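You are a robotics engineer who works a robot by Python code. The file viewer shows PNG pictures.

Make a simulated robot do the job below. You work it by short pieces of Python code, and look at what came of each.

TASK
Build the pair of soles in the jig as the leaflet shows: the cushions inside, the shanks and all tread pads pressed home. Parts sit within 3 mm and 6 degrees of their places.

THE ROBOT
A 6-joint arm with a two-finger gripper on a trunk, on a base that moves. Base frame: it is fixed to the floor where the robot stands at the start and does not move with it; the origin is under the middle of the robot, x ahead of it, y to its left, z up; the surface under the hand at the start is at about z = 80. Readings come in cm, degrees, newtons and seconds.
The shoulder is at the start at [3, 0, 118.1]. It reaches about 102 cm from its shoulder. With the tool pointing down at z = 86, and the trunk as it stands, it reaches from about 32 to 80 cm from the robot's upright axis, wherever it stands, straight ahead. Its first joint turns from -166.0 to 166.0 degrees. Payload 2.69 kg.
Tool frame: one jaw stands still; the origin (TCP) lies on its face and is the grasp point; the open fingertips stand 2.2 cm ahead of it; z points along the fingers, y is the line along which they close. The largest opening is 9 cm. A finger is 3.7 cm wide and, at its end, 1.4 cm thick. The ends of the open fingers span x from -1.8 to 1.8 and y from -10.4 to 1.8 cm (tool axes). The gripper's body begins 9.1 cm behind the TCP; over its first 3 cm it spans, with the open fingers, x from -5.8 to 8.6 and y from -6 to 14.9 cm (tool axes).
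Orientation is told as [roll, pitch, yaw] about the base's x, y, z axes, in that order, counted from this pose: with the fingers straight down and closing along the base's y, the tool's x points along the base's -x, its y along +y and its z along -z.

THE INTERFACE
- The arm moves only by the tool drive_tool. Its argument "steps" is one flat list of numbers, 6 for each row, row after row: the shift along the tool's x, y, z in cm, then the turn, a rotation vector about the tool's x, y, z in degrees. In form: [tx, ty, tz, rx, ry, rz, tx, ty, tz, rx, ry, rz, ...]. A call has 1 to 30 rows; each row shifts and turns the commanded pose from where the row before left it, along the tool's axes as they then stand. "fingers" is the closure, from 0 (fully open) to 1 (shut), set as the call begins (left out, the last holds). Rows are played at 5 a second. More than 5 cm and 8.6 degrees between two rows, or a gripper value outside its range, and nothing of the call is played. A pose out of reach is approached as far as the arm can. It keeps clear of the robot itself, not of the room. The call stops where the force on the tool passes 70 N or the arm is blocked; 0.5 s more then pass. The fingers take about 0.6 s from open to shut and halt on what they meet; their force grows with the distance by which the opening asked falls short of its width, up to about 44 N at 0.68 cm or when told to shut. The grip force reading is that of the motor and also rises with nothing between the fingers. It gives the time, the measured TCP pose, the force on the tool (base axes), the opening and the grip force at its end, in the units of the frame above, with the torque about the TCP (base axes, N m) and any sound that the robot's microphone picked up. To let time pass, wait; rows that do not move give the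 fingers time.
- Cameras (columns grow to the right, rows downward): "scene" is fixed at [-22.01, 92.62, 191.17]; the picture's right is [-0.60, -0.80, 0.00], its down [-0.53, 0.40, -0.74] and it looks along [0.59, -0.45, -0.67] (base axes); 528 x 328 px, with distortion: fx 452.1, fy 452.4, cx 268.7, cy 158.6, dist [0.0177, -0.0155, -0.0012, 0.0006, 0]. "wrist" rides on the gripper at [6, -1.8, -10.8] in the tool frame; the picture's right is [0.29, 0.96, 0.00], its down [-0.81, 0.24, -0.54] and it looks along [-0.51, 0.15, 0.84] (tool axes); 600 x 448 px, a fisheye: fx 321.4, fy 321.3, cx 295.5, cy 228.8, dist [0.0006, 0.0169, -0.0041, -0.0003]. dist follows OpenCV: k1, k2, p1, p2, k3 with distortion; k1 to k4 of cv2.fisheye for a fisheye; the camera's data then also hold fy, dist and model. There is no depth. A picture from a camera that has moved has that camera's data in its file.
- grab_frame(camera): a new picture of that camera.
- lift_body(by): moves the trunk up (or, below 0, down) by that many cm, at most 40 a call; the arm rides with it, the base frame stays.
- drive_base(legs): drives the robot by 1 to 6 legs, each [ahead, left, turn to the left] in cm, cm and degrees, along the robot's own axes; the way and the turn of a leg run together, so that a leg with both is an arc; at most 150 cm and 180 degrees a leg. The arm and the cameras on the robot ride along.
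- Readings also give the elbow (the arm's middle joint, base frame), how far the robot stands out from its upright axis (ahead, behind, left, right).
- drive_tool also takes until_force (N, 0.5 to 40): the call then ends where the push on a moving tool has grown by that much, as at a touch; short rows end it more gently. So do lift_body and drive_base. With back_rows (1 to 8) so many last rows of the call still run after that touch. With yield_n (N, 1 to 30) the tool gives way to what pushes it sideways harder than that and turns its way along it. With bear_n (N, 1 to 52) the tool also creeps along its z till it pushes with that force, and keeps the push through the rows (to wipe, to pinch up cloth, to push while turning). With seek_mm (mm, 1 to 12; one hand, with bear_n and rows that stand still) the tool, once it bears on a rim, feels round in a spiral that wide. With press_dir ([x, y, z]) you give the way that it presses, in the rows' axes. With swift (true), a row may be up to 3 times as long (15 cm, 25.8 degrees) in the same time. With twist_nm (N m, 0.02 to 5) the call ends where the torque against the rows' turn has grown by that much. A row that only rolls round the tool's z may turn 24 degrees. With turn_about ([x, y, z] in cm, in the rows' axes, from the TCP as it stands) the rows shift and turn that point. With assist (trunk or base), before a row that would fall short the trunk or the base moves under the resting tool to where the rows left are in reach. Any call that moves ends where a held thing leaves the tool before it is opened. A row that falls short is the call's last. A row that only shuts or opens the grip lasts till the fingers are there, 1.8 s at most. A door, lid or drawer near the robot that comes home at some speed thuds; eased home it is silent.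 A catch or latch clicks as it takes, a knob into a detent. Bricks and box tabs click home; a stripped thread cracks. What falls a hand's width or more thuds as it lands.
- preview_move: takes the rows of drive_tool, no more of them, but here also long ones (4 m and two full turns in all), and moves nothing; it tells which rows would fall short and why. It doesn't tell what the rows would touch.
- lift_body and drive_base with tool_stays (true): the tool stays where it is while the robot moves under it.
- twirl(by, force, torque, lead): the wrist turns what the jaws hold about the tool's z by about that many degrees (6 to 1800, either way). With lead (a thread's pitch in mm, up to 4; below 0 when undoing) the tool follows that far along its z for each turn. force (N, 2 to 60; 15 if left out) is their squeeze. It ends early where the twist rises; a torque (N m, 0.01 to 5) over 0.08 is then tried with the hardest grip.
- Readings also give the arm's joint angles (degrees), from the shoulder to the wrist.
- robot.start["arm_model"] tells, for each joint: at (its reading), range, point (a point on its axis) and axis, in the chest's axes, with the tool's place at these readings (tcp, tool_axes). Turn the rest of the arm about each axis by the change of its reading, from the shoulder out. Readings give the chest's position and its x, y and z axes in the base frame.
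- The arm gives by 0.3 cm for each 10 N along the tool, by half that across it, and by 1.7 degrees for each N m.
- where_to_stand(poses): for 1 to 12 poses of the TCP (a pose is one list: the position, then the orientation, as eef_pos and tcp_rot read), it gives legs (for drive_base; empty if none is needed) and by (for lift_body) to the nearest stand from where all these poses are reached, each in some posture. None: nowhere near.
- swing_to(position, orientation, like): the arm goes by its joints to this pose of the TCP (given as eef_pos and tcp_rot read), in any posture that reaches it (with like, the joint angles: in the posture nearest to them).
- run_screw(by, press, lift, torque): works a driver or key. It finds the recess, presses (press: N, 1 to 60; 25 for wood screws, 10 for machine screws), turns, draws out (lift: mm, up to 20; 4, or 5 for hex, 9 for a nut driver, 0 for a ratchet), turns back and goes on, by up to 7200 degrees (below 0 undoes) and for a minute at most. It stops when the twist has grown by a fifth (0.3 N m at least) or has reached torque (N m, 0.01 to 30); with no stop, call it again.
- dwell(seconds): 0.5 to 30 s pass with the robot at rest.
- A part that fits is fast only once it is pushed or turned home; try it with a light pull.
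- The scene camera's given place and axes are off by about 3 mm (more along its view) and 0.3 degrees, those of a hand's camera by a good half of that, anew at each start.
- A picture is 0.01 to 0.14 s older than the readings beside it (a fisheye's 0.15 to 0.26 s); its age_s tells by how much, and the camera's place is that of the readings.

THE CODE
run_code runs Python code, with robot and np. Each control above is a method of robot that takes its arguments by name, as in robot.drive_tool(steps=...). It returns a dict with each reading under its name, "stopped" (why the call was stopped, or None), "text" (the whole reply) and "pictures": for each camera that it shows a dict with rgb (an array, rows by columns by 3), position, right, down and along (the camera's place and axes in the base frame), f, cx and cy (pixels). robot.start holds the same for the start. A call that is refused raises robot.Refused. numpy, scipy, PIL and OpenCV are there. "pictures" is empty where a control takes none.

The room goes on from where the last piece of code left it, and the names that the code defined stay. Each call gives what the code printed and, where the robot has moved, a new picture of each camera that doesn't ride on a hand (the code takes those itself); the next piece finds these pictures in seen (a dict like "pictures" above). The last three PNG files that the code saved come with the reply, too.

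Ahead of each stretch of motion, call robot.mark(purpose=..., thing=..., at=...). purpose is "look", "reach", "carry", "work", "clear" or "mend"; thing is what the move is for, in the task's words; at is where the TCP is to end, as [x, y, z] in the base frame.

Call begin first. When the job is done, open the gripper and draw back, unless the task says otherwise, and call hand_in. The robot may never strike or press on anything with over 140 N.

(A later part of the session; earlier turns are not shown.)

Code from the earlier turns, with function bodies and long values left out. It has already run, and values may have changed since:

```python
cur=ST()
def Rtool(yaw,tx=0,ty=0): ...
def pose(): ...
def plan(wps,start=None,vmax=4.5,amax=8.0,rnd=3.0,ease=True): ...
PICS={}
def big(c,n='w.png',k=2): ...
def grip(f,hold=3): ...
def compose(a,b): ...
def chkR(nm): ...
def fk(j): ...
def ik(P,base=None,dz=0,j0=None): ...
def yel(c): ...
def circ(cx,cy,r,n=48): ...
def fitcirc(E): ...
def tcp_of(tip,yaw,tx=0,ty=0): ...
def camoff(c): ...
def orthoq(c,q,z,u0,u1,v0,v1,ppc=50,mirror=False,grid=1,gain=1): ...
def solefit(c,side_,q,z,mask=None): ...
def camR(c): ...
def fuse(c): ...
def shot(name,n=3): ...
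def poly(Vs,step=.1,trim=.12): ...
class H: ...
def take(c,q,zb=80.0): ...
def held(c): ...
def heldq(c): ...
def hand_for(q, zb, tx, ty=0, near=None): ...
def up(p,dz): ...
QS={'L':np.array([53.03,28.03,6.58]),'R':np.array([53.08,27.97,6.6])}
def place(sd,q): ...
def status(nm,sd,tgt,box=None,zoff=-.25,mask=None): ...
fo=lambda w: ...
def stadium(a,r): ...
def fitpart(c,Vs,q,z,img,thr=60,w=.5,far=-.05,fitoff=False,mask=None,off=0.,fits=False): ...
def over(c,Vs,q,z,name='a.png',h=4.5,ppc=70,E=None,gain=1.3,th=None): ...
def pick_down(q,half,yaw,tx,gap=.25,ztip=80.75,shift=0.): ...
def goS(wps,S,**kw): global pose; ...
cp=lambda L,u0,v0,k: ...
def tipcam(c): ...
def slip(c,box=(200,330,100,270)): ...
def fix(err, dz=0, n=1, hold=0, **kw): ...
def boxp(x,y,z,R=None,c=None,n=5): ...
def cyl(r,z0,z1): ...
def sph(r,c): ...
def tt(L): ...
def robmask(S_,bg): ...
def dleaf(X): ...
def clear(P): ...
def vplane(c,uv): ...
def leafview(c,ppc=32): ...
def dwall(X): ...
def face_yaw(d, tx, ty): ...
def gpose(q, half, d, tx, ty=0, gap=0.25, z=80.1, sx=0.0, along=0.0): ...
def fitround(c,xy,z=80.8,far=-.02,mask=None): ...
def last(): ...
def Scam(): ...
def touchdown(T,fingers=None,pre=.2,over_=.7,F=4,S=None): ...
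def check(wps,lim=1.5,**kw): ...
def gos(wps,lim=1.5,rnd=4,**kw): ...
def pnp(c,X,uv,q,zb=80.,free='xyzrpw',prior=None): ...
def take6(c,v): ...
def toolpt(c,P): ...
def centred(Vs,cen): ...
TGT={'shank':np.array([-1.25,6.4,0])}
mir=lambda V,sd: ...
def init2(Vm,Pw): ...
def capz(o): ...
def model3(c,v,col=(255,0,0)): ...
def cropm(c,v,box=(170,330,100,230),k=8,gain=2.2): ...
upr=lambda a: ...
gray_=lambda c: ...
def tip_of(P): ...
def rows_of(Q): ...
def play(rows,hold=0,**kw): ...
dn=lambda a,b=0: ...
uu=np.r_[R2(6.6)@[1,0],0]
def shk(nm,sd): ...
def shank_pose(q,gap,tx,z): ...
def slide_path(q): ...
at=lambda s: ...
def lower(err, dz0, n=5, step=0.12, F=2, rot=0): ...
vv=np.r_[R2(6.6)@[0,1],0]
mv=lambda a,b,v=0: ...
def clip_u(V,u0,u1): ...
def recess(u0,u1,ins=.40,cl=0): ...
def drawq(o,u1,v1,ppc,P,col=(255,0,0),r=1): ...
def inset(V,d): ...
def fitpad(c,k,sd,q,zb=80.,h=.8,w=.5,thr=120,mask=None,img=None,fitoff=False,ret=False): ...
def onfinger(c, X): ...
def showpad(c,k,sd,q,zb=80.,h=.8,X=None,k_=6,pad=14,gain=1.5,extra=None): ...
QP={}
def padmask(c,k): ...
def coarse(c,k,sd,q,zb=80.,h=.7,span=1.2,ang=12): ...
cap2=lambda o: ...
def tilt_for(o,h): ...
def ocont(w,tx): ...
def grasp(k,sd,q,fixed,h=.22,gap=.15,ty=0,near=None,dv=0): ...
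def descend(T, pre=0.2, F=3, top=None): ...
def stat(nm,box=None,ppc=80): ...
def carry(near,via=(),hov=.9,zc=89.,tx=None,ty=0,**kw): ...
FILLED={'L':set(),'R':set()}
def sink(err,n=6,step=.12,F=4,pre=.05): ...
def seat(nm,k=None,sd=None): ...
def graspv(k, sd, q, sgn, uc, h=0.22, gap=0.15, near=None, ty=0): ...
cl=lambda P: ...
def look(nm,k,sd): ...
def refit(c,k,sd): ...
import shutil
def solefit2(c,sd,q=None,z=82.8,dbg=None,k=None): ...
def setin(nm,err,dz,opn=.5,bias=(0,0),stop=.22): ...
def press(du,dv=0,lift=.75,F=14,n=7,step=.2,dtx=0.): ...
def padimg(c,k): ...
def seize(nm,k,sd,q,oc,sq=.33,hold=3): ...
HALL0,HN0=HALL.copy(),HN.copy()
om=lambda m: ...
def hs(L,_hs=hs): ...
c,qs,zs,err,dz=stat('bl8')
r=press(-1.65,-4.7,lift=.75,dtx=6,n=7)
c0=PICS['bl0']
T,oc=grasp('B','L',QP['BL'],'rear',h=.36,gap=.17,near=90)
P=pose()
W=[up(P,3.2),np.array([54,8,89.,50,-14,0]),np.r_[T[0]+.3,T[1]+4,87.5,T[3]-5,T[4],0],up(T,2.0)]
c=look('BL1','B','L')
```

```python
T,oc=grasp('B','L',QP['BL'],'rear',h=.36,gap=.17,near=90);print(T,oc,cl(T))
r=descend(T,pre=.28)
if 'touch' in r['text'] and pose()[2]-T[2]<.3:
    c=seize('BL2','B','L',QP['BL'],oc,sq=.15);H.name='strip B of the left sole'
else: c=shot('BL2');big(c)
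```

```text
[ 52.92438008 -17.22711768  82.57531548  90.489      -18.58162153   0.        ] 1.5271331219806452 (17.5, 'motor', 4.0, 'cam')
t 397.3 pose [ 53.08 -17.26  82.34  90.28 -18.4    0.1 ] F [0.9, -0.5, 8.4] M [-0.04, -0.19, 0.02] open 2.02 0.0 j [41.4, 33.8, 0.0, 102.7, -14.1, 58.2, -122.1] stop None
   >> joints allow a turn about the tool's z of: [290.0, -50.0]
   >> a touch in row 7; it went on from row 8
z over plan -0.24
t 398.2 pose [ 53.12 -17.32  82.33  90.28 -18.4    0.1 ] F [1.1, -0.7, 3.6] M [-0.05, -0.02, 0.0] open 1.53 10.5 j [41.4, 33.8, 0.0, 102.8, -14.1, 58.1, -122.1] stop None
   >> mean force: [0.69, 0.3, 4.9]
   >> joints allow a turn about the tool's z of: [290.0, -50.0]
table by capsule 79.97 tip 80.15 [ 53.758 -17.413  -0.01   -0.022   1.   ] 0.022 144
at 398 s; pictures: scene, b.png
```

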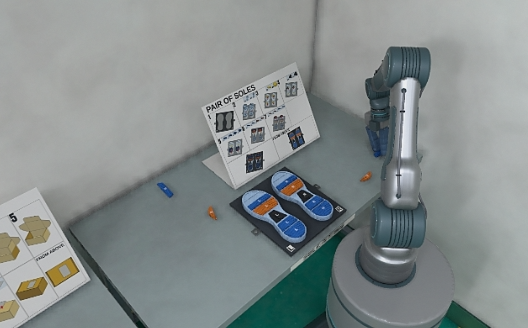

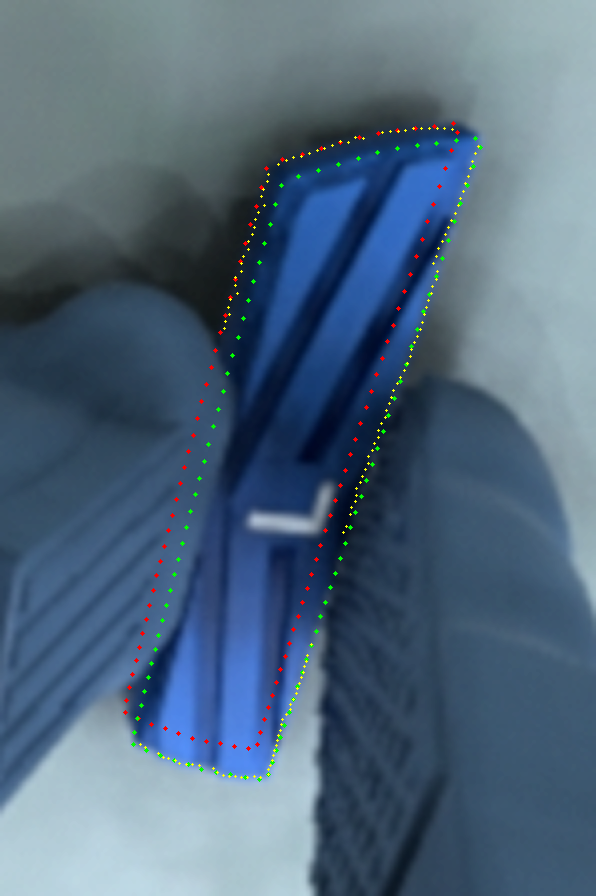

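```python
QS['L']=np.array([53.0,27.85,6.8])
P=pose();T=hand_for(compose(QS['L'],place('L',TGT['B'])),82.8,P[4],0,near=97);print(T,cl(T))
W=[up(P,2.5),np.r_[P[0]+1.2,P[1]+9,88.5,P[3]+1,P[4],0],np.r_[T[0]-.8,T[1]-5,89,T[3],T[4],0],up(T,1.3)]
robot.mark(purpose='carry',thing=H.name,at=list(map(float,T[:3])))
r=gos(W,hold=2,amax=8.3,rnd=5);c,qs,zs,err,dz=stat('BL3')
```

```text
[ 60.5487572   35.34529441  85.19388835  97.0922502  -18.39998106   0.        ] (4.9, 'mov', 21.1, 'wrist')
rows 14 leaf 5.5 mov wall 3.9 cam ikerr 0 jmin [ -19.4   18.9  102.1  -14.2   58.3 -122.1] jmax [ 41.3  34.4 116.5   4.4  65.1 -79.7]
t 402.3 pose [ 60.38  35.37  86.32  97.1  -18.6   -0.  ] F [-0.4, 0.0, -0.2] M [0.0, 0.01, 0.03] open 1.53 10.8 j [-19.3, 27.1, 0.0, 107.3, 4.5, 63.7, -79.8] stop None
   >> mean force: [0.2, 0.14, -0.12]
   >> joints allow a turn about the tool's z of: [250.0, -90.0]
sole [53.138 27.945  7.087] 82.77 0.02 (334, 360, [0.2, -0.3]) | err [-0.4   -0.109 -0.293] bottom over rim 1.16 tilt [-0.2  0.1]
at 402 s; pictures: scene, a.png
```

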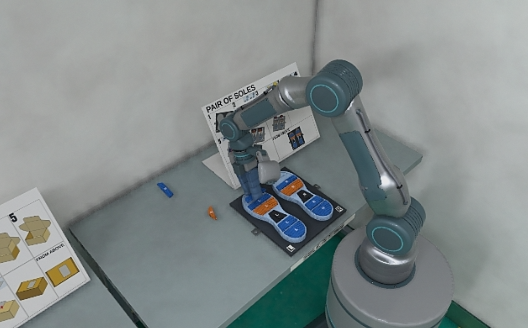

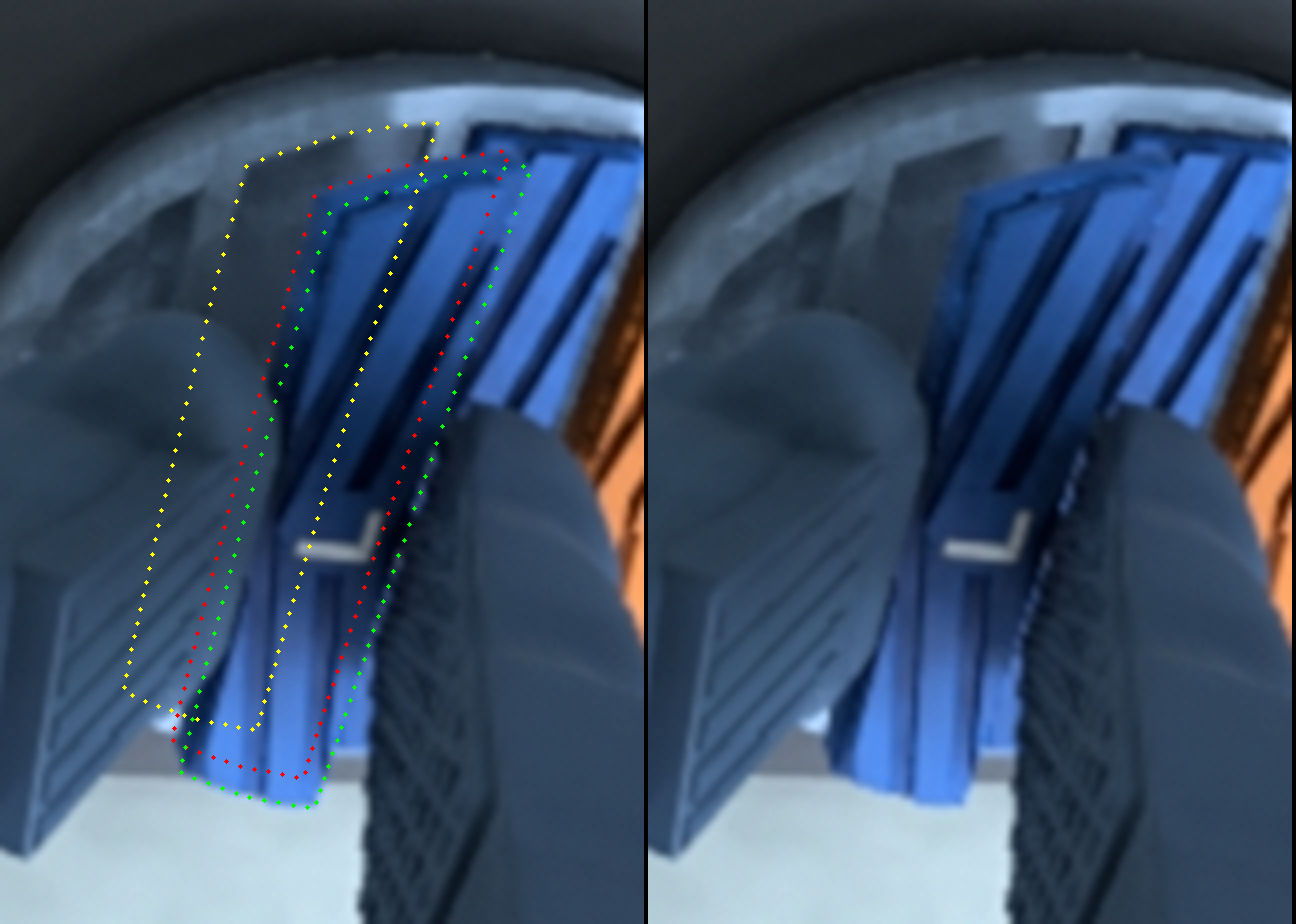

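```python
o=setin('BL4',err,dz,opn=.5,stop=.45,bias=(-.04,0))
```

```text
t 403.4 pose [ 60.64  35.41  85.7   97.57 -18.7    0.2 ] F [0.0, 0.3, -0.6] M [-0.03, -0.03, 0.02] open 1.53 11.1 j [-19.4, 28.0, 0.0, 106.8, 4.4, 63.4, -80.1] stop None
   >> mean force: [0.07, 0.29, 0.25]
   >> joints allow a turn about the tool's z of: [250.0, -90.0]
sole [53.193 27.976  7.085] 82.79 0.021 (324, 357, [0.1, -0.3]) | err [-0.129 -0.074  0.201] bottom over rim 0.55 tilt [-0.4 -0. ]
t 405.8 pose [ 60.73  35.61  85.18  97.57 -18.7    0.2 ] F [1.5, 0.6, 1.5] M [0.0, -0.02, 0.01] open 1.53 10.6 j [-19.6, 28.6, 0.0, 106.8, 4.4, 62.8, -80.1] stop None
   >> joints allow a turn about the tool's z of: [250.0, -90.0]
   >> a touch in row 7; it went on from row 9
sole [53.089 28.061  7.098] 82.8 0.02 (305, 336, [0.1, -0.3]) | err [ 0.06  -0.011  0.171] bottom over rim 0.06 tilt [-0.3  0.1]
off at touch
at 406 s; pictures: scene, a.png, b.png
```

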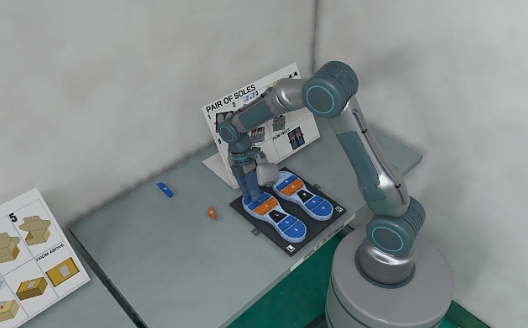

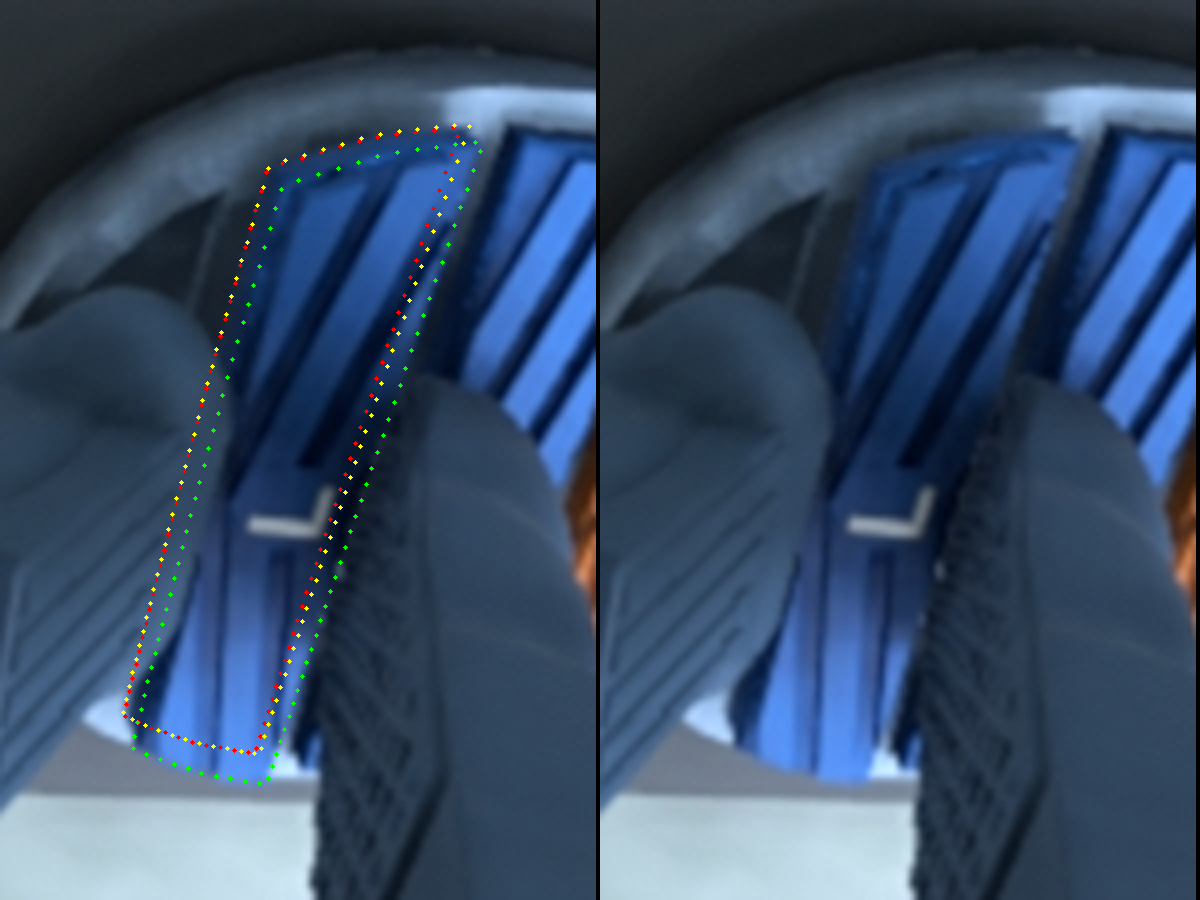

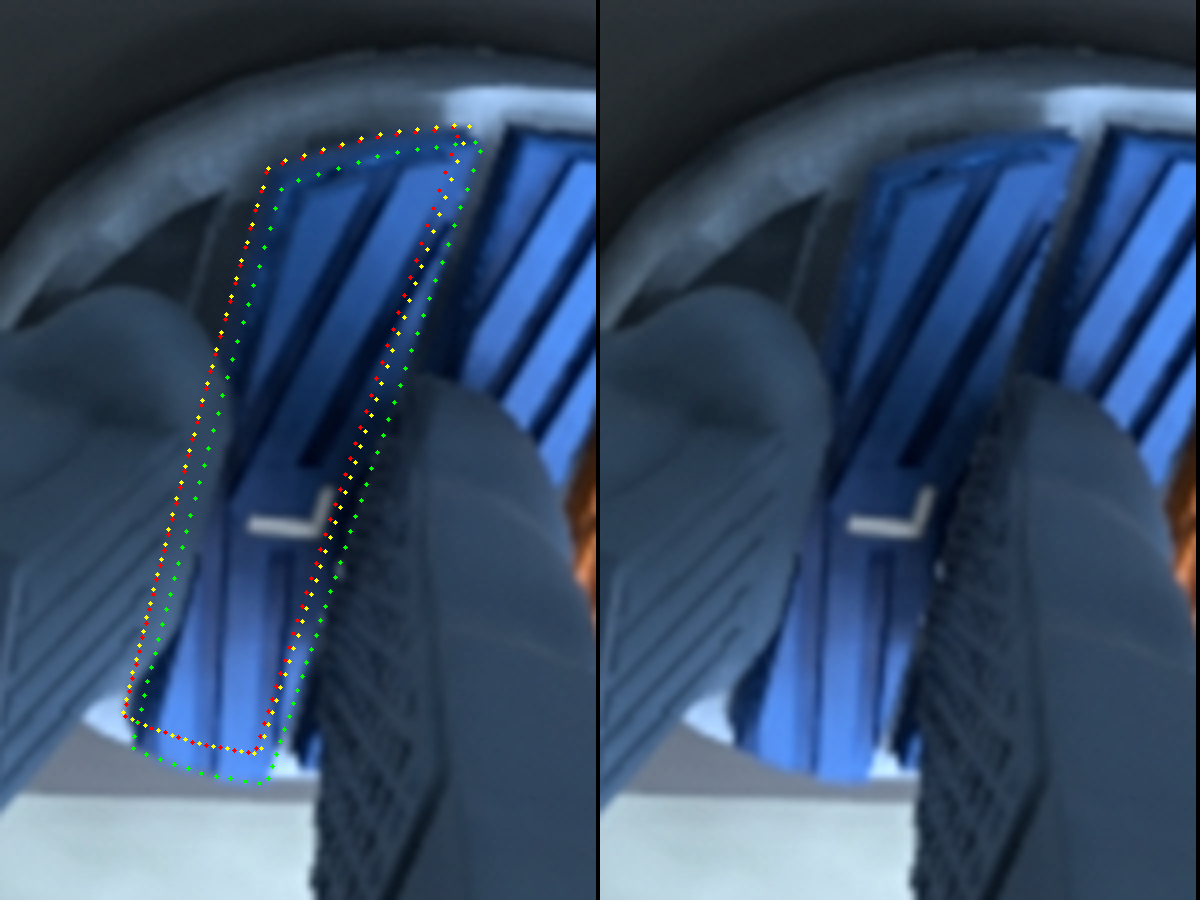

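```python
fix([.11,0,.1],dz=.1,n=1,hold=2)
c,qs,zs,err,dz=stat('BL5');shutil.copy('a.png','b.png')
if -.085<err[0]<.035 and abs(err[1])<.07:
    robot.mark(purpose='clear',thing=H.name,at=list(map(float,pose()[:3])))
    grip(fo(cur.r['opening']+.5),3);o=seat('BL6')
```

```text
t 406.5 pose [ 60.61  35.56  85.29  97.58 -18.7    0.1 ] F [1.8, -0.1, 0.7] M [0.0, -0.06, -0.04] open 1.53 10.8 j [-19.6, 28.4, 0.0, 107.0, 4.5, 62.7, -80.0] stop None
   >> mean force: [1.68, 0.53, 1.3]
   >> joints allow a turn about the tool's z of: [250.0, -90.0]
sole [53.055 28.021  7.038] 82.83 0.02 (307, 341, [0.0, -0.3]) | err [0.01  0.045 0.141] bottom over rim 0.08 tilt [-0.4 -0. ]
t 407.5 pose [ 60.58  35.6   85.29  97.57 -18.7    0.2 ] F [1.0, -0.9, 0.7] M [-0.02, -0.04, 0.01] open 1.95 0.1 j [-19.7, 28.4, 0.0, 107.0, 4.5, 62.7, -79.9] stop None
   >> mean force: [1.52, -0.22, 0.6]
   >> joints allow a turn about the tool's z of: [250.0, -90.0]
sole [53.019 28.032  7.152] 82.8 0.024 (318, 348, [0.0, -0.3]) pad err (if seated) [-0.01  0.03  0.13] 0.033 173
tip [7.87361429 6.5840596 ] 0.29 cap [11.21054385  6.60342415] -0.28
at 408 s; pictures: scene, b.png, a.png
```

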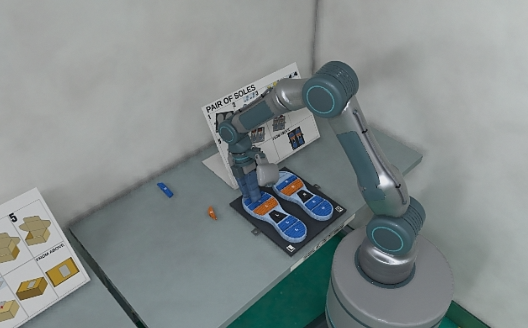

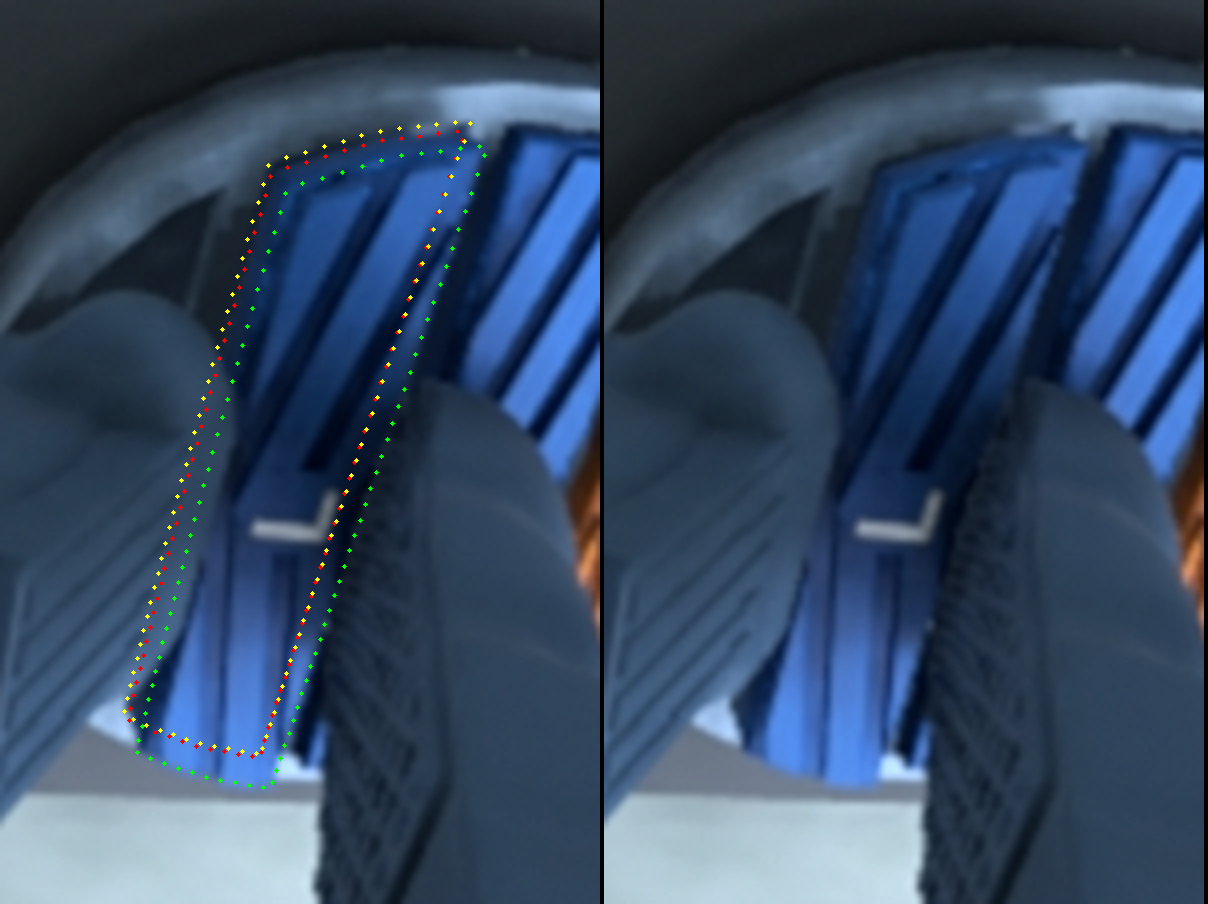

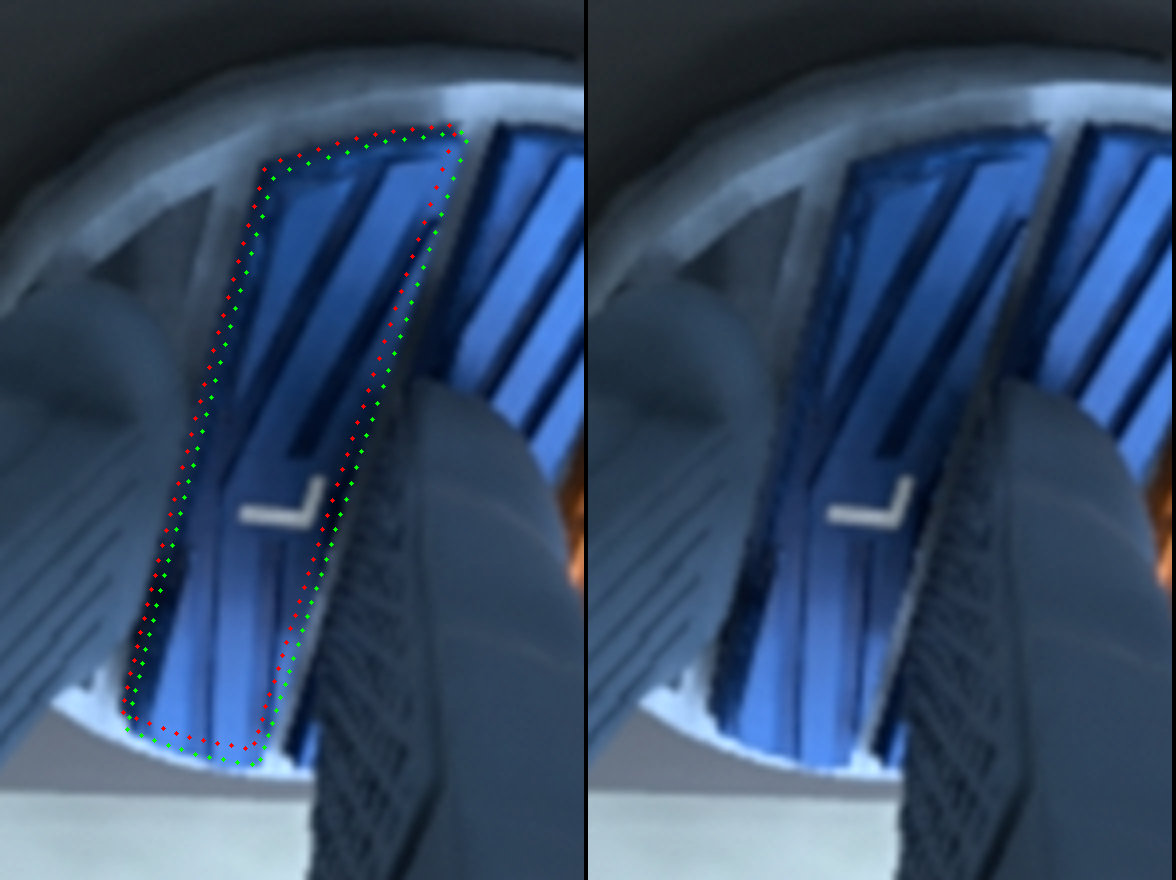

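```python
robot.mark(purpose='work',thing=H.name,at=list(map(float,pose()[:3]+uu*1.25+vv*-.2)))
r=press(1.25,-.2,lift=1.05,dtx=5,n=7);print('snap' in r['text'])
if 'snap' in r['text']: FILLED['L'].add('B')
o=seat('BL7');print(cl(pose()))
```

```text
t 410.5 pose [ 61.85  35.52  85.48  97.51 -14.1   -0.1 ] F [0.6, 0.9, 3.1] M [0.01, 0.01, 0.01] open 1.95 0.1 j [-19.4, 26.9, 0.0, 108.2, 3.6, 58.5, -79.8] stop stopped in row 11: the force on the tool changed by as much as was asked; the commanded pose now lies on the row's line, as far along as the tool got
   >> joints allow a turn about the tool's z of: [250.0, -90.0]
   >> heard: snap
   >> stopped in row 11: the force on the tool changed by as much as was asked; the commanded pose now lies on the row's line, as far along as the tool got
True
sole [53.019 28.054  7.172] 82.76 0.024 (357, 391, [0.2, -0.2]) pad err (if seated) [ 0.04 -0.01  0.24] 0.016 146
tip [9.24159773 6.29823264] 0.51 cap [12.53215813  6.31775577] 0.21
(3.8, 'mov', 21.5, 'wrist')
at 411 s; pictures: scene, a.png
```

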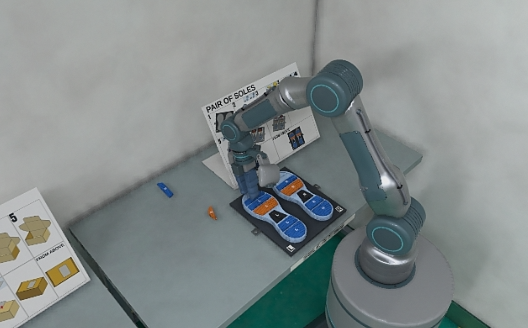

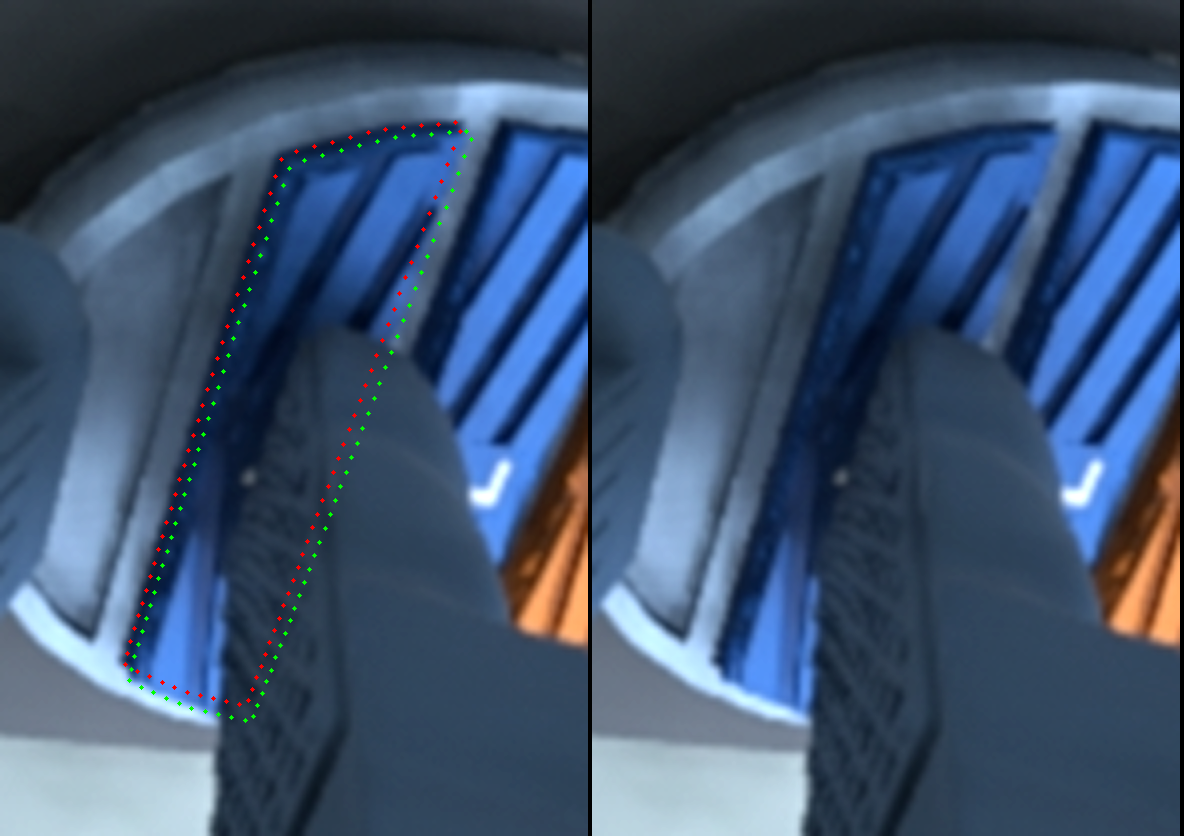

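```python
T,oc=grasp('toe','L',QP['toeL'],'rear',h=.36,gap=.17,near=0);print(T,oc,cl(T),*ik(T))
P=pose();W=[up(P,2.5)+[-.6,0,0,0,0,0],np.array([56,27,89.5,65,-15,0]),np.array([51.5,10,89.5,-15,-18,0]),np.r_[T[0]+.3,T[1]+2,87.3,T[3]+14,T[4],0],up(T,2.0)]
rows,Q=plan(W,rnd=5,amax=8.3)
j=np.array(cur.r['joint angles'])[[0,1,3,4,5,6]]
for q_ in Q:
    j,e=ik(q_,j0=j);print(np.round(q_,1),cl(q_),j,e)
rows2,_=plan(W+[T],rnd=5,amax=8.3);print(len(rows2))
print(robot.preview_move(steps=[float(v) for v in rows2.ravel()])['text'])
```

```text
[ 47.66406036  -2.91292656  82.54730279 -79.534      -20.74960822   0.        ] 1.321672938876596 (21.1, 'lamp', 22.1, 'wrist') [ 49.7  10.8 144.5  53.3  22.5 -18.9] 0.0
[ 61.8  35.5  85.5  97.5 -14.1  -0.1] (3.8, 'mov', 21.5, 'wrist') [-19.3  27.3 107.7   3.7  58.8 -80. ] 0.0
[ 61.   34.9  87.4  95.1 -14.2  -0.1] (5.6, 'mov', 22.4, 'wrist') [-18.7  24.5 108.8   4.1  60.5 -78.4] 0.0
[ 59.5  32.7  88.4  86.9 -14.4  -0.1] (7.3, 'mov', 24.1, 'wrist') [-15.8  21.1 112.5   5.7  60.1 -73.9] 0.0
[ 58.2  30.6  88.9  78.6 -14.6  -0. ] (8.8, 'mov', 25.9, 'wrist') [-12.7  18.4 116.    7.2  59.1 -69.8] 0.0
[ 57.1  28.5  89.1  70.3 -14.9  -0. ] (10.0, 'mov', 27.4, 'wrist') [ -9.4  16.1 119.1   8.7  58.1 -65.8] 0.0
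[ 56.2  26.6  89.3  62.1 -15.1  -0. ] (11.1, 'mov', 28.9, 'wrist') [ -6.   14.2 121.6  10.2  57.2 -62.1] 0.0
[ 55.5  24.7  89.4  53.8 -15.4  -0. ] (12.1, 'mov', 30.3, 'wrist') [ -2.4  12.6 123.8  11.8  56.3 -58.5] 0.0
[ 54.9  22.9  89.5  45.6 -15.7  -0. ] (13.1, 'mov', 31.6, 'wrist') [  1.2  11.2 125.7  13.3  55.3 -54.9] 0.0
[ 54.4  21.1  89.5  37.3 -16.    0. ] (14.0, 'mov', 33.0, 'wrist') [  4.8  10.1 127.3  14.9  54.3 -51.5] 0.0
[ 54.   19.4  89.5  29.  -16.3   0. ] (15.1, 'mov', 34.5, 'wrist') [  8.5   9.  128.8  16.4  53.3 -48.1] 0.0
[ 53.5  17.6  89.5  20.8 -16.7   0. ] (16.2, 'mov', 35.9, 'wrist') [ 12.2   8.  130.3  18.   52.2 -44.8] 0.0
[ 53.   15.8  89.5  12.5 -17.    0. ] (17.4, 'mov', 33.8, 'wrist') [ 16.    7.1 131.7  19.5  51.1 -41.5] 0.0
[ 52.6  14.1  89.5   4.3 -17.3   0. ] (18.6, 'mov', 31.9, 'wrist') [ 19.7   6.2 132.9  21.   49.9 -38.3] 0.0
[ 52.1  12.3  89.4  -4.  -17.6   0. ] (19.8, 'mov', 30.2, 'wrist') [ 23.4   5.4 134.1  22.6  48.6 -35.1] 0.0
[ 51.6  10.6  89.3 -12.2 -18.    0. ] (20.3, 'fix', 28.7, 'wrist') [ 27.1   4.8 135.3  24.2  47.2 -32. ] 0.0
[ 51.1   8.8  89.1 -20.5 -18.4   0. ] (20.7, 'fix', 27.2, 'wrist') [ 30.8   4.3 136.4  25.9  45.5 -29. ] 0.0
[ 50.5   7.   88.9 -28.8 -18.8   0. ] (21.1, 'fix', 26.0, 'wrist') [ 34.4   4.  137.5  27.7  43.7 -26.1] 0.0
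[ 50.    5.2  88.5 -37.  -19.2   0. ] (21.6, 'fix', 24.9, 'wrist') [ 37.9   3.8 138.5  29.7  41.7 -23.4] 0.0
[ 49.4   3.5  88.2 -45.3 -19.6   0. ] (22.1, 'lamp', 23.9, 'wrist') [ 41.2   3.8 139.5  31.9  39.6 -20.7] 0.0
[ 48.8   1.7  87.7 -53.5 -20.1   0. ] (22.3, 'lamp', 23.1, 'wrist') [ 44.2   4.  140.4  34.2  37.1 -17.9] 0.0
[ 48.3   0.1  87.1 -61.8 -20.4   0. ] (22.4, 'lamp', 22.5, 'wrist') [ 46.7   4.5 141.4  36.9  34.2 -15.2] 0.0
[ 47.9  -1.5  86.2 -70.  -20.7   0. ] (22.4, 'lamp', 22.1, 'wrist') [ 48.6   5.4 142.4  40.3  30.5 -12.8] 0.0
[ 47.7  -2.5  85.1 -76.6 -20.7   0. ] (22.2, 'lamp', 22.1, 'wrist') [ 49.5   6.8 143.3  44.2  26.8 -11.6] 0.0
[ 47.7  -2.9  84.5 -79.5 -20.7   0. ] (22.1, 'lamp', 22.1, 'wrist') [ 49.7   7.6 143.7  46.3  25.1 -11.4] 0.0
24
every row is in reach
at 411 s; pictures: scene
```

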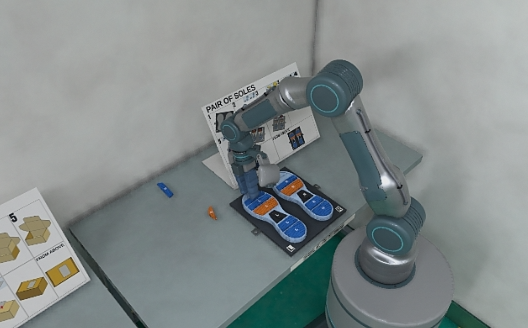

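```python
robot.mark(purpose='reach',thing='orange toe pad of the left sole',at=list(map(float,T[:3])))
gos(W,hold=2,amax=8.3,rnd=5)
c=look('tL1','toe','L');big(c)
```

```text
rows 24 leaf 3.8 mov wall 21.5 wrist ikerr 0 jmin [-19.3   3.8 107.7   3.7  25.1 -80. ] jmax [ 49.7  27.3 143.7  46.3  60.5 -11.4]
t 416.6 pose [ 47.44  -2.87  84.24 -79.52 -21.2    0.1 ] F [-0.7, -0.5, -0.5] M [0.02, -0.01, -0.02] open 1.95 0.1 j [50.1, 7.6, 0.0, 144.6, 48.5, 24.6, -14.0] stop None
   >> mean force: [-0.14, -0.18, -0.31]
   >> joints allow a turn about the tool's z of: [180.0, -160.0]
coarse [ 47.33  -3.1  190.47] 0.78 fit [ 47.357  -3.168 190.313  -0.023   1.   ] 0.014 110
at 417 s; pictures: scene, a.png, w.png
```

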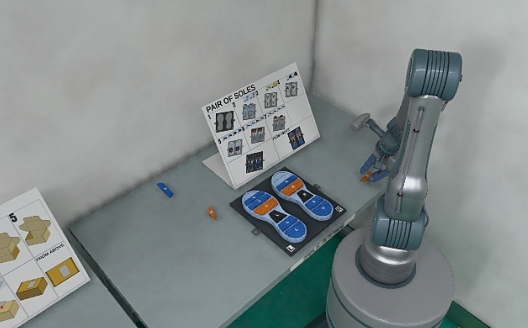

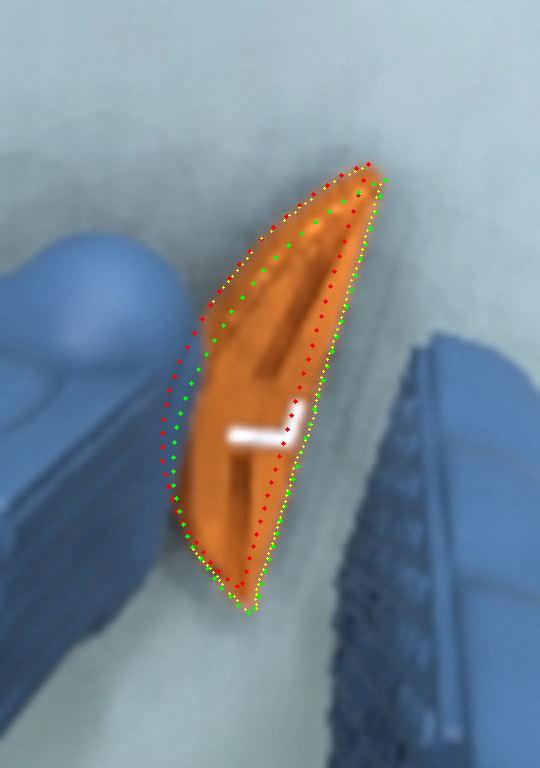

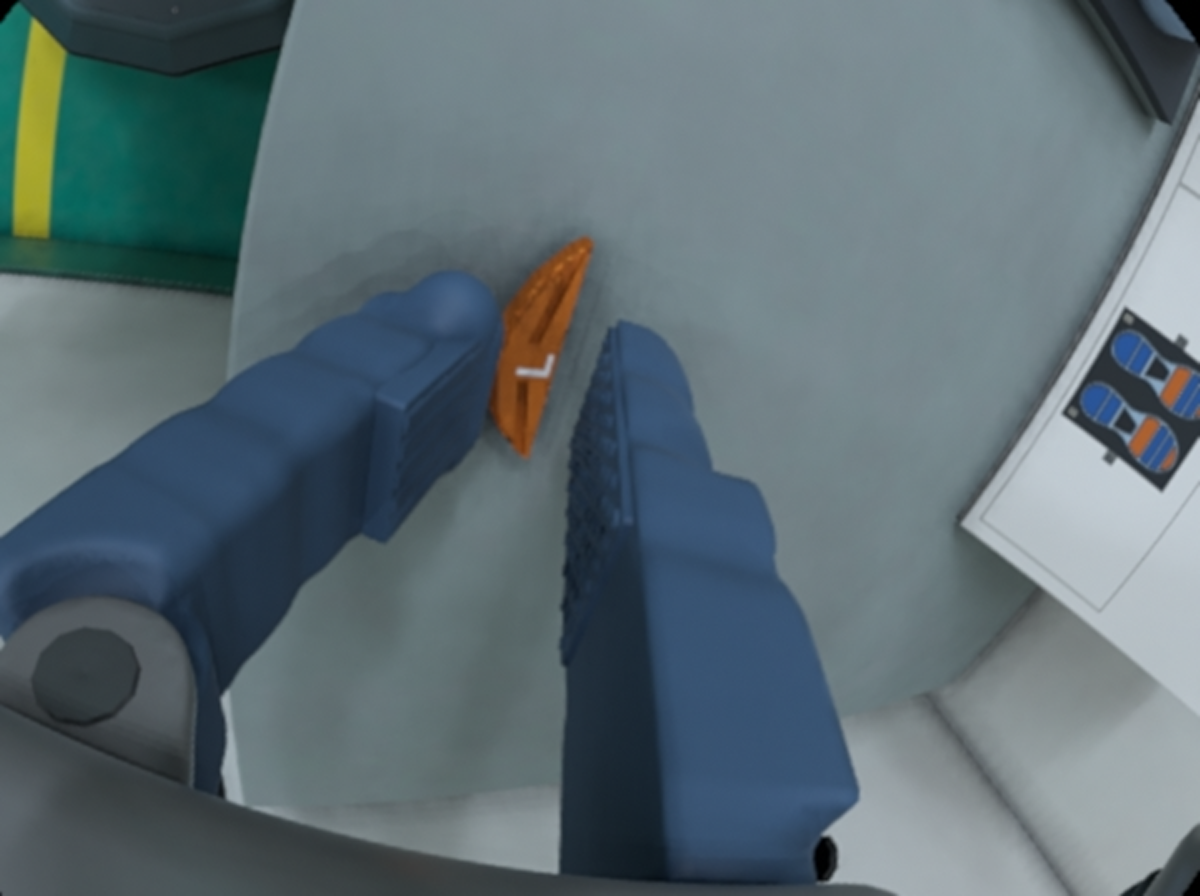

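```python
T,oc=grasp('toe','L',QP['toeL'],'rear',h=.36,gap=.17,near=-80);print(T,oc,cl(T),*ik(up(T,-.6)),Scam())
r=descend(T,pre=.25)
if 'touch' in r['text'] and pose()[2]-T[2]<.3:
    c=seize('tL2','toe','L',QP['toeL'],oc,sq=.15);H.name='orange toe pad of the left sole'
else: c=shot('tL2');big(c)
```

```text
[ 47.68965561  -3.32021596  82.54730279 -79.687      -20.74960822   0.        ] 1.321672938876596 (21.1, 'lamp', 21.7, 'lamp') [ 49.6  12.1 144.4  55.8  21.6 -21.5] 0.0 [ 47.46644047  -2.84919999  84.2640915  -79.5187145  -21.19997807   0.10231877]
t 419.2 pose [ 47.64  -3.45  82.36 -79.8  -20.8    0.  ] F [-0.7, -1.4, 9.2] M [-0.06, 0.23, 0.02] open 1.86 0.0 j [50.0, 11.1, 0.0, 144.4, 53.5, 22.3, -19.2] stop None
   >> joints allow a turn about the tool's z of: [190.0, -150.0]
   >> a touch in row 7; it went on from row 8
z over plan -0.19
t 420.3 pose [ 47.68  -3.41  82.22 -79.82 -20.8    0.1 ] F [-0.4, 1.2, 4.8] M [-0.03, 0.03, -0.03] open 1.4 12.2 j [50.1, 11.2, 0.0, 144.5, 54.3, 22.2, -20.3] stop None
   >> mean force: [-1.32, 0.04, 6.27]
   >> joints allow a turn about the tool's z of: [190.0, -150.0]
table by capsule 79.86 tip 80.09 [ 47.457  -3.362 190.293   0.      1.   ] 0.012 62
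at 420 s; pictures: scene, b.png
```

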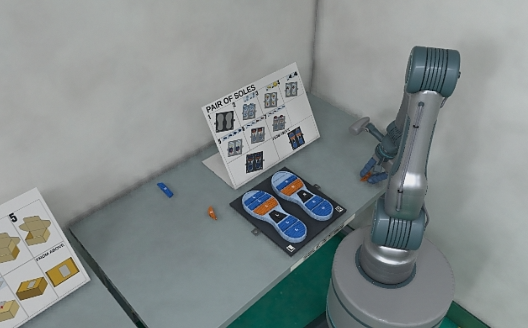

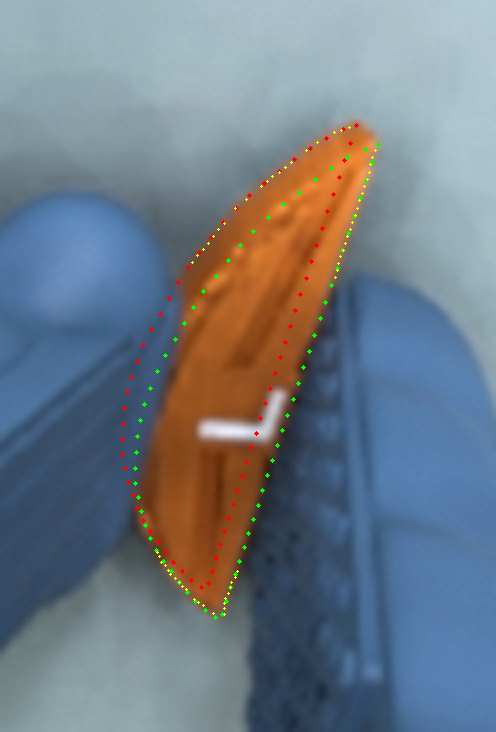

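```python
QS['L']=np.array([53.05,28.0,7.05])
P=pose();T=hand_for(compose(QS['L'],place('L',TGT['toe'])),82.8,P[4],0,near=97);T[0]+=.1;print(T,cl(T))
W=[up(P,2.5)+[0,.3,0,4,0,0],np.array([51.5,10,89.5,-15,P[4],0]),np.array([57,28,89.3,65,P[4],0]),np.r_[T[0]-1.2,T[1]-1.5,88.2,T[3]-4,T[4],0],up(T,1.35)]
robot.mark(purpose='carry',thing=H.name,at=list(map(float,T[:3])))
r=gos(W,hold=2,amax=8.3,rnd=5);c,qs,zs,err,dz=stat('tL3');big(c)
```

```text
[ 63.06290444  35.95222275  85.21283744  97.07373836 -20.7999785    0.        ] (2.6, 'mov', 17.6, 'wrist')
rows 24 leaf 3.3 mov wall 17.6 wrist ikerr 0 jmin [-18.9   5.3  99.5   4.7  22.  -80.1] jmax [ 49.8  31.9 144.2  54.6  69.2 -16.1]
t 426.2 pose [ 63.04  35.99  86.58  96.78 -21.     0.1 ] F [-0.5, -0.2, -0.1] M [-0.03, 0.02, -0.01] open 1.4 12.6 j [-19.0, 31.2, 0.0, 100.4, 4.7, 68.8, -79.6] stop None
   >> mean force: [0.03, 0.24, 0.0]
   >> joints allow a turn about the tool's z of: [250.0, -90.0]
sole [53.101 27.793  7.228] 82.86 0.026 (303, 337, [0.0, -0.1]) | err [-0.023  0.242 -0.523] bottom over rim 1.31 tilt [-0.2 -0. ]
at 426 s; pictures: scene, a.png, w.png
```

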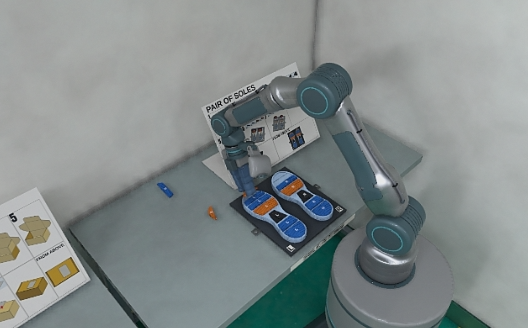

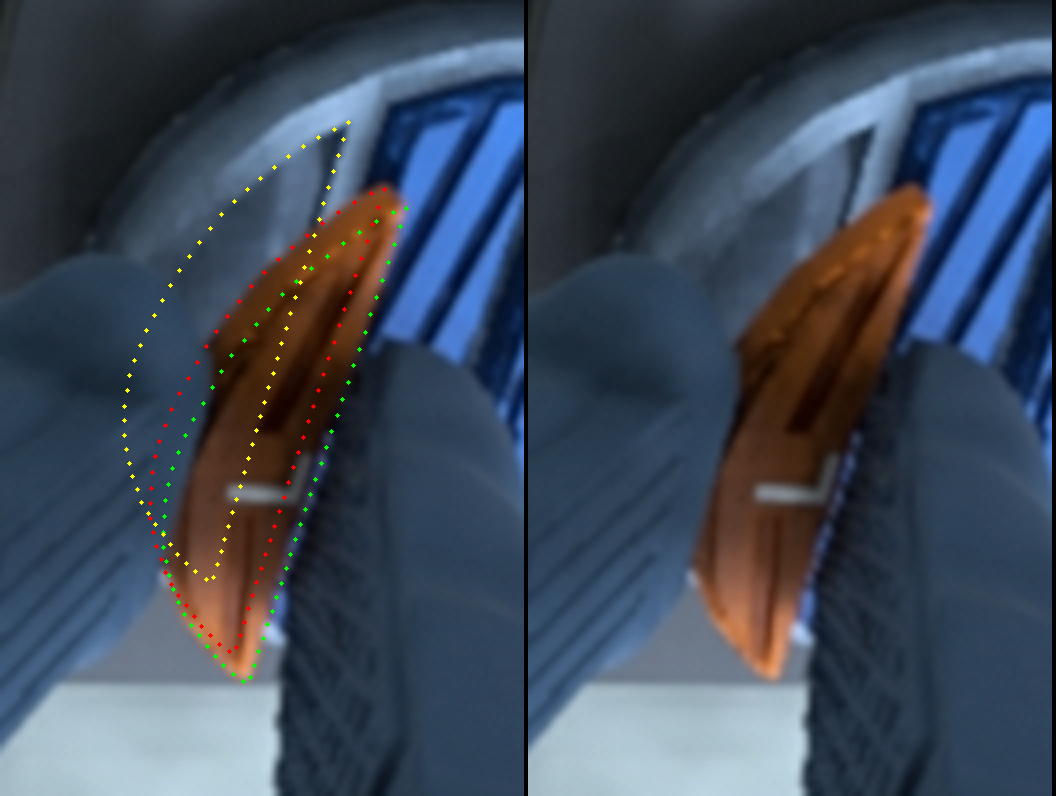

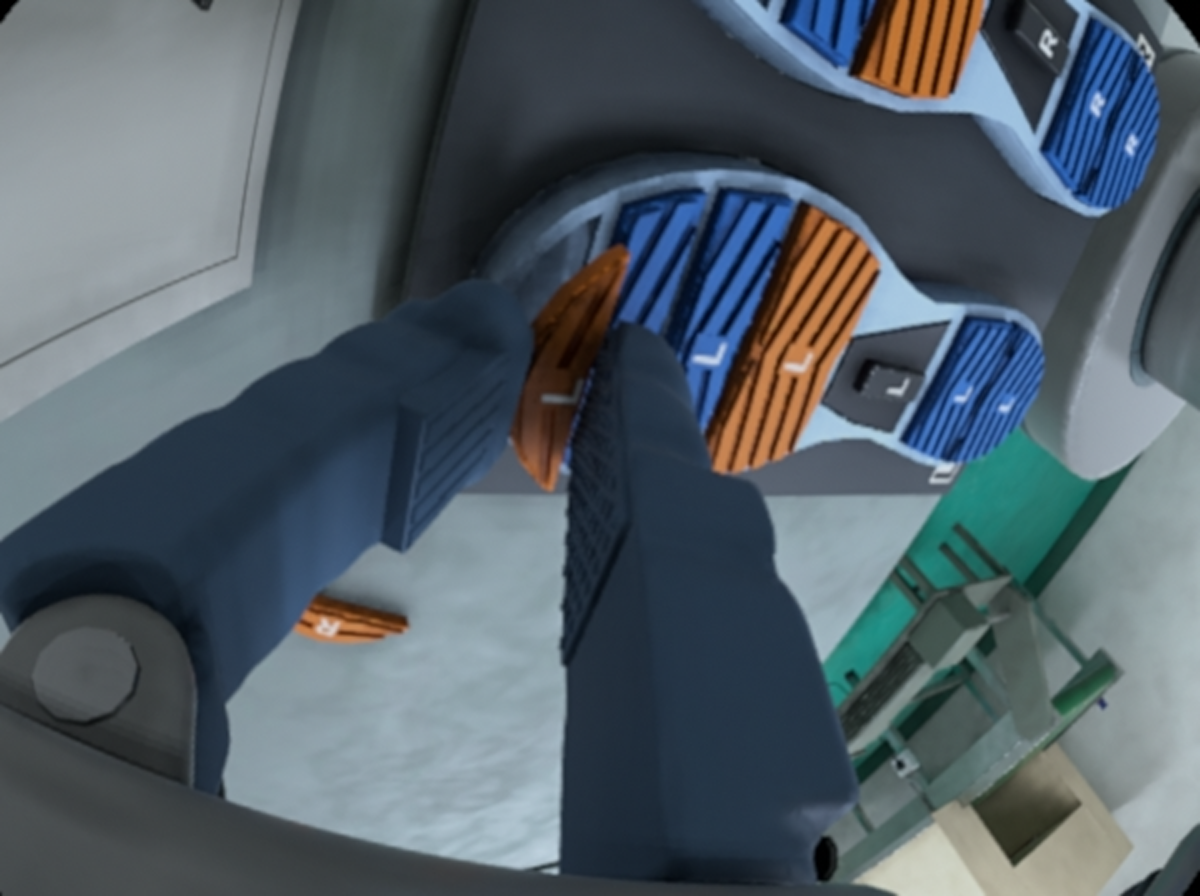

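```python
def setin2(nm,err,dz,bias=(-.02,0),stop=.32,fin=.12):
    e=np.array(err,float);e[:2]-=bias
    fix(e,dz=-(dz-stop),n=2,hold=2);c,qs,zs,err,dz=stat(nm+'3');e=np.array(err,float);e[:2]-=bias
    if np.abs(e[:2]).max()>.2 or abs(e[2])>1.2: print('not aligned');return None
    e[:2]=np.where(np.abs(e[:2])>.03,e[:2]*.8,0);e[2]=e[2]*.7 if abs(e[2])>.35 else 0
    fix(e,dz=-max(dz-fin,0),n=1,hold=2);c,qs,zs,err,dz=stat(nm+'4');shutil.copy('a.png','b.png')
    if not(-.085<err[0]<.045 and abs(err[1])<.075 and abs(err[2])<.8): print('off');return None
    robot.mark(purpose='clear',thing=H.name,at=list(map(float,pose()[:3])))
    grip(fo(cur.r['opening']+.5),3);return seat(nm+'5')
o=setin2('tL4',err,dz);print(cl(pose()))
```

```text
t 427.0 pose [ 63.08  35.79  85.51  97.26 -21.     0.2 ] F [-0.1, 0.5, 0.2] M [0.0, 0.0, 0.01] open 1.4 12.3 j [-18.7, 32.0, 0.0, 100.6, 4.5, 67.8, -80.3] stop None
   >> mean force: [0.38, -0.3, -0.81]
   >> joints allow a turn about the tool's z of: [250.0, -90.0]
sole [53.025 28.008  7.123] 82.81 0.024 (299, 328, [0.1, -0.2]) | err [ 0.055 -0.245 -0.031] bottom over rim 0.31 tilt [-0.2 -0.3]
not aligned
(2.8, 'mov', 17.5, 'wrist')
at 427 s; pictures: scene, a.png
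```

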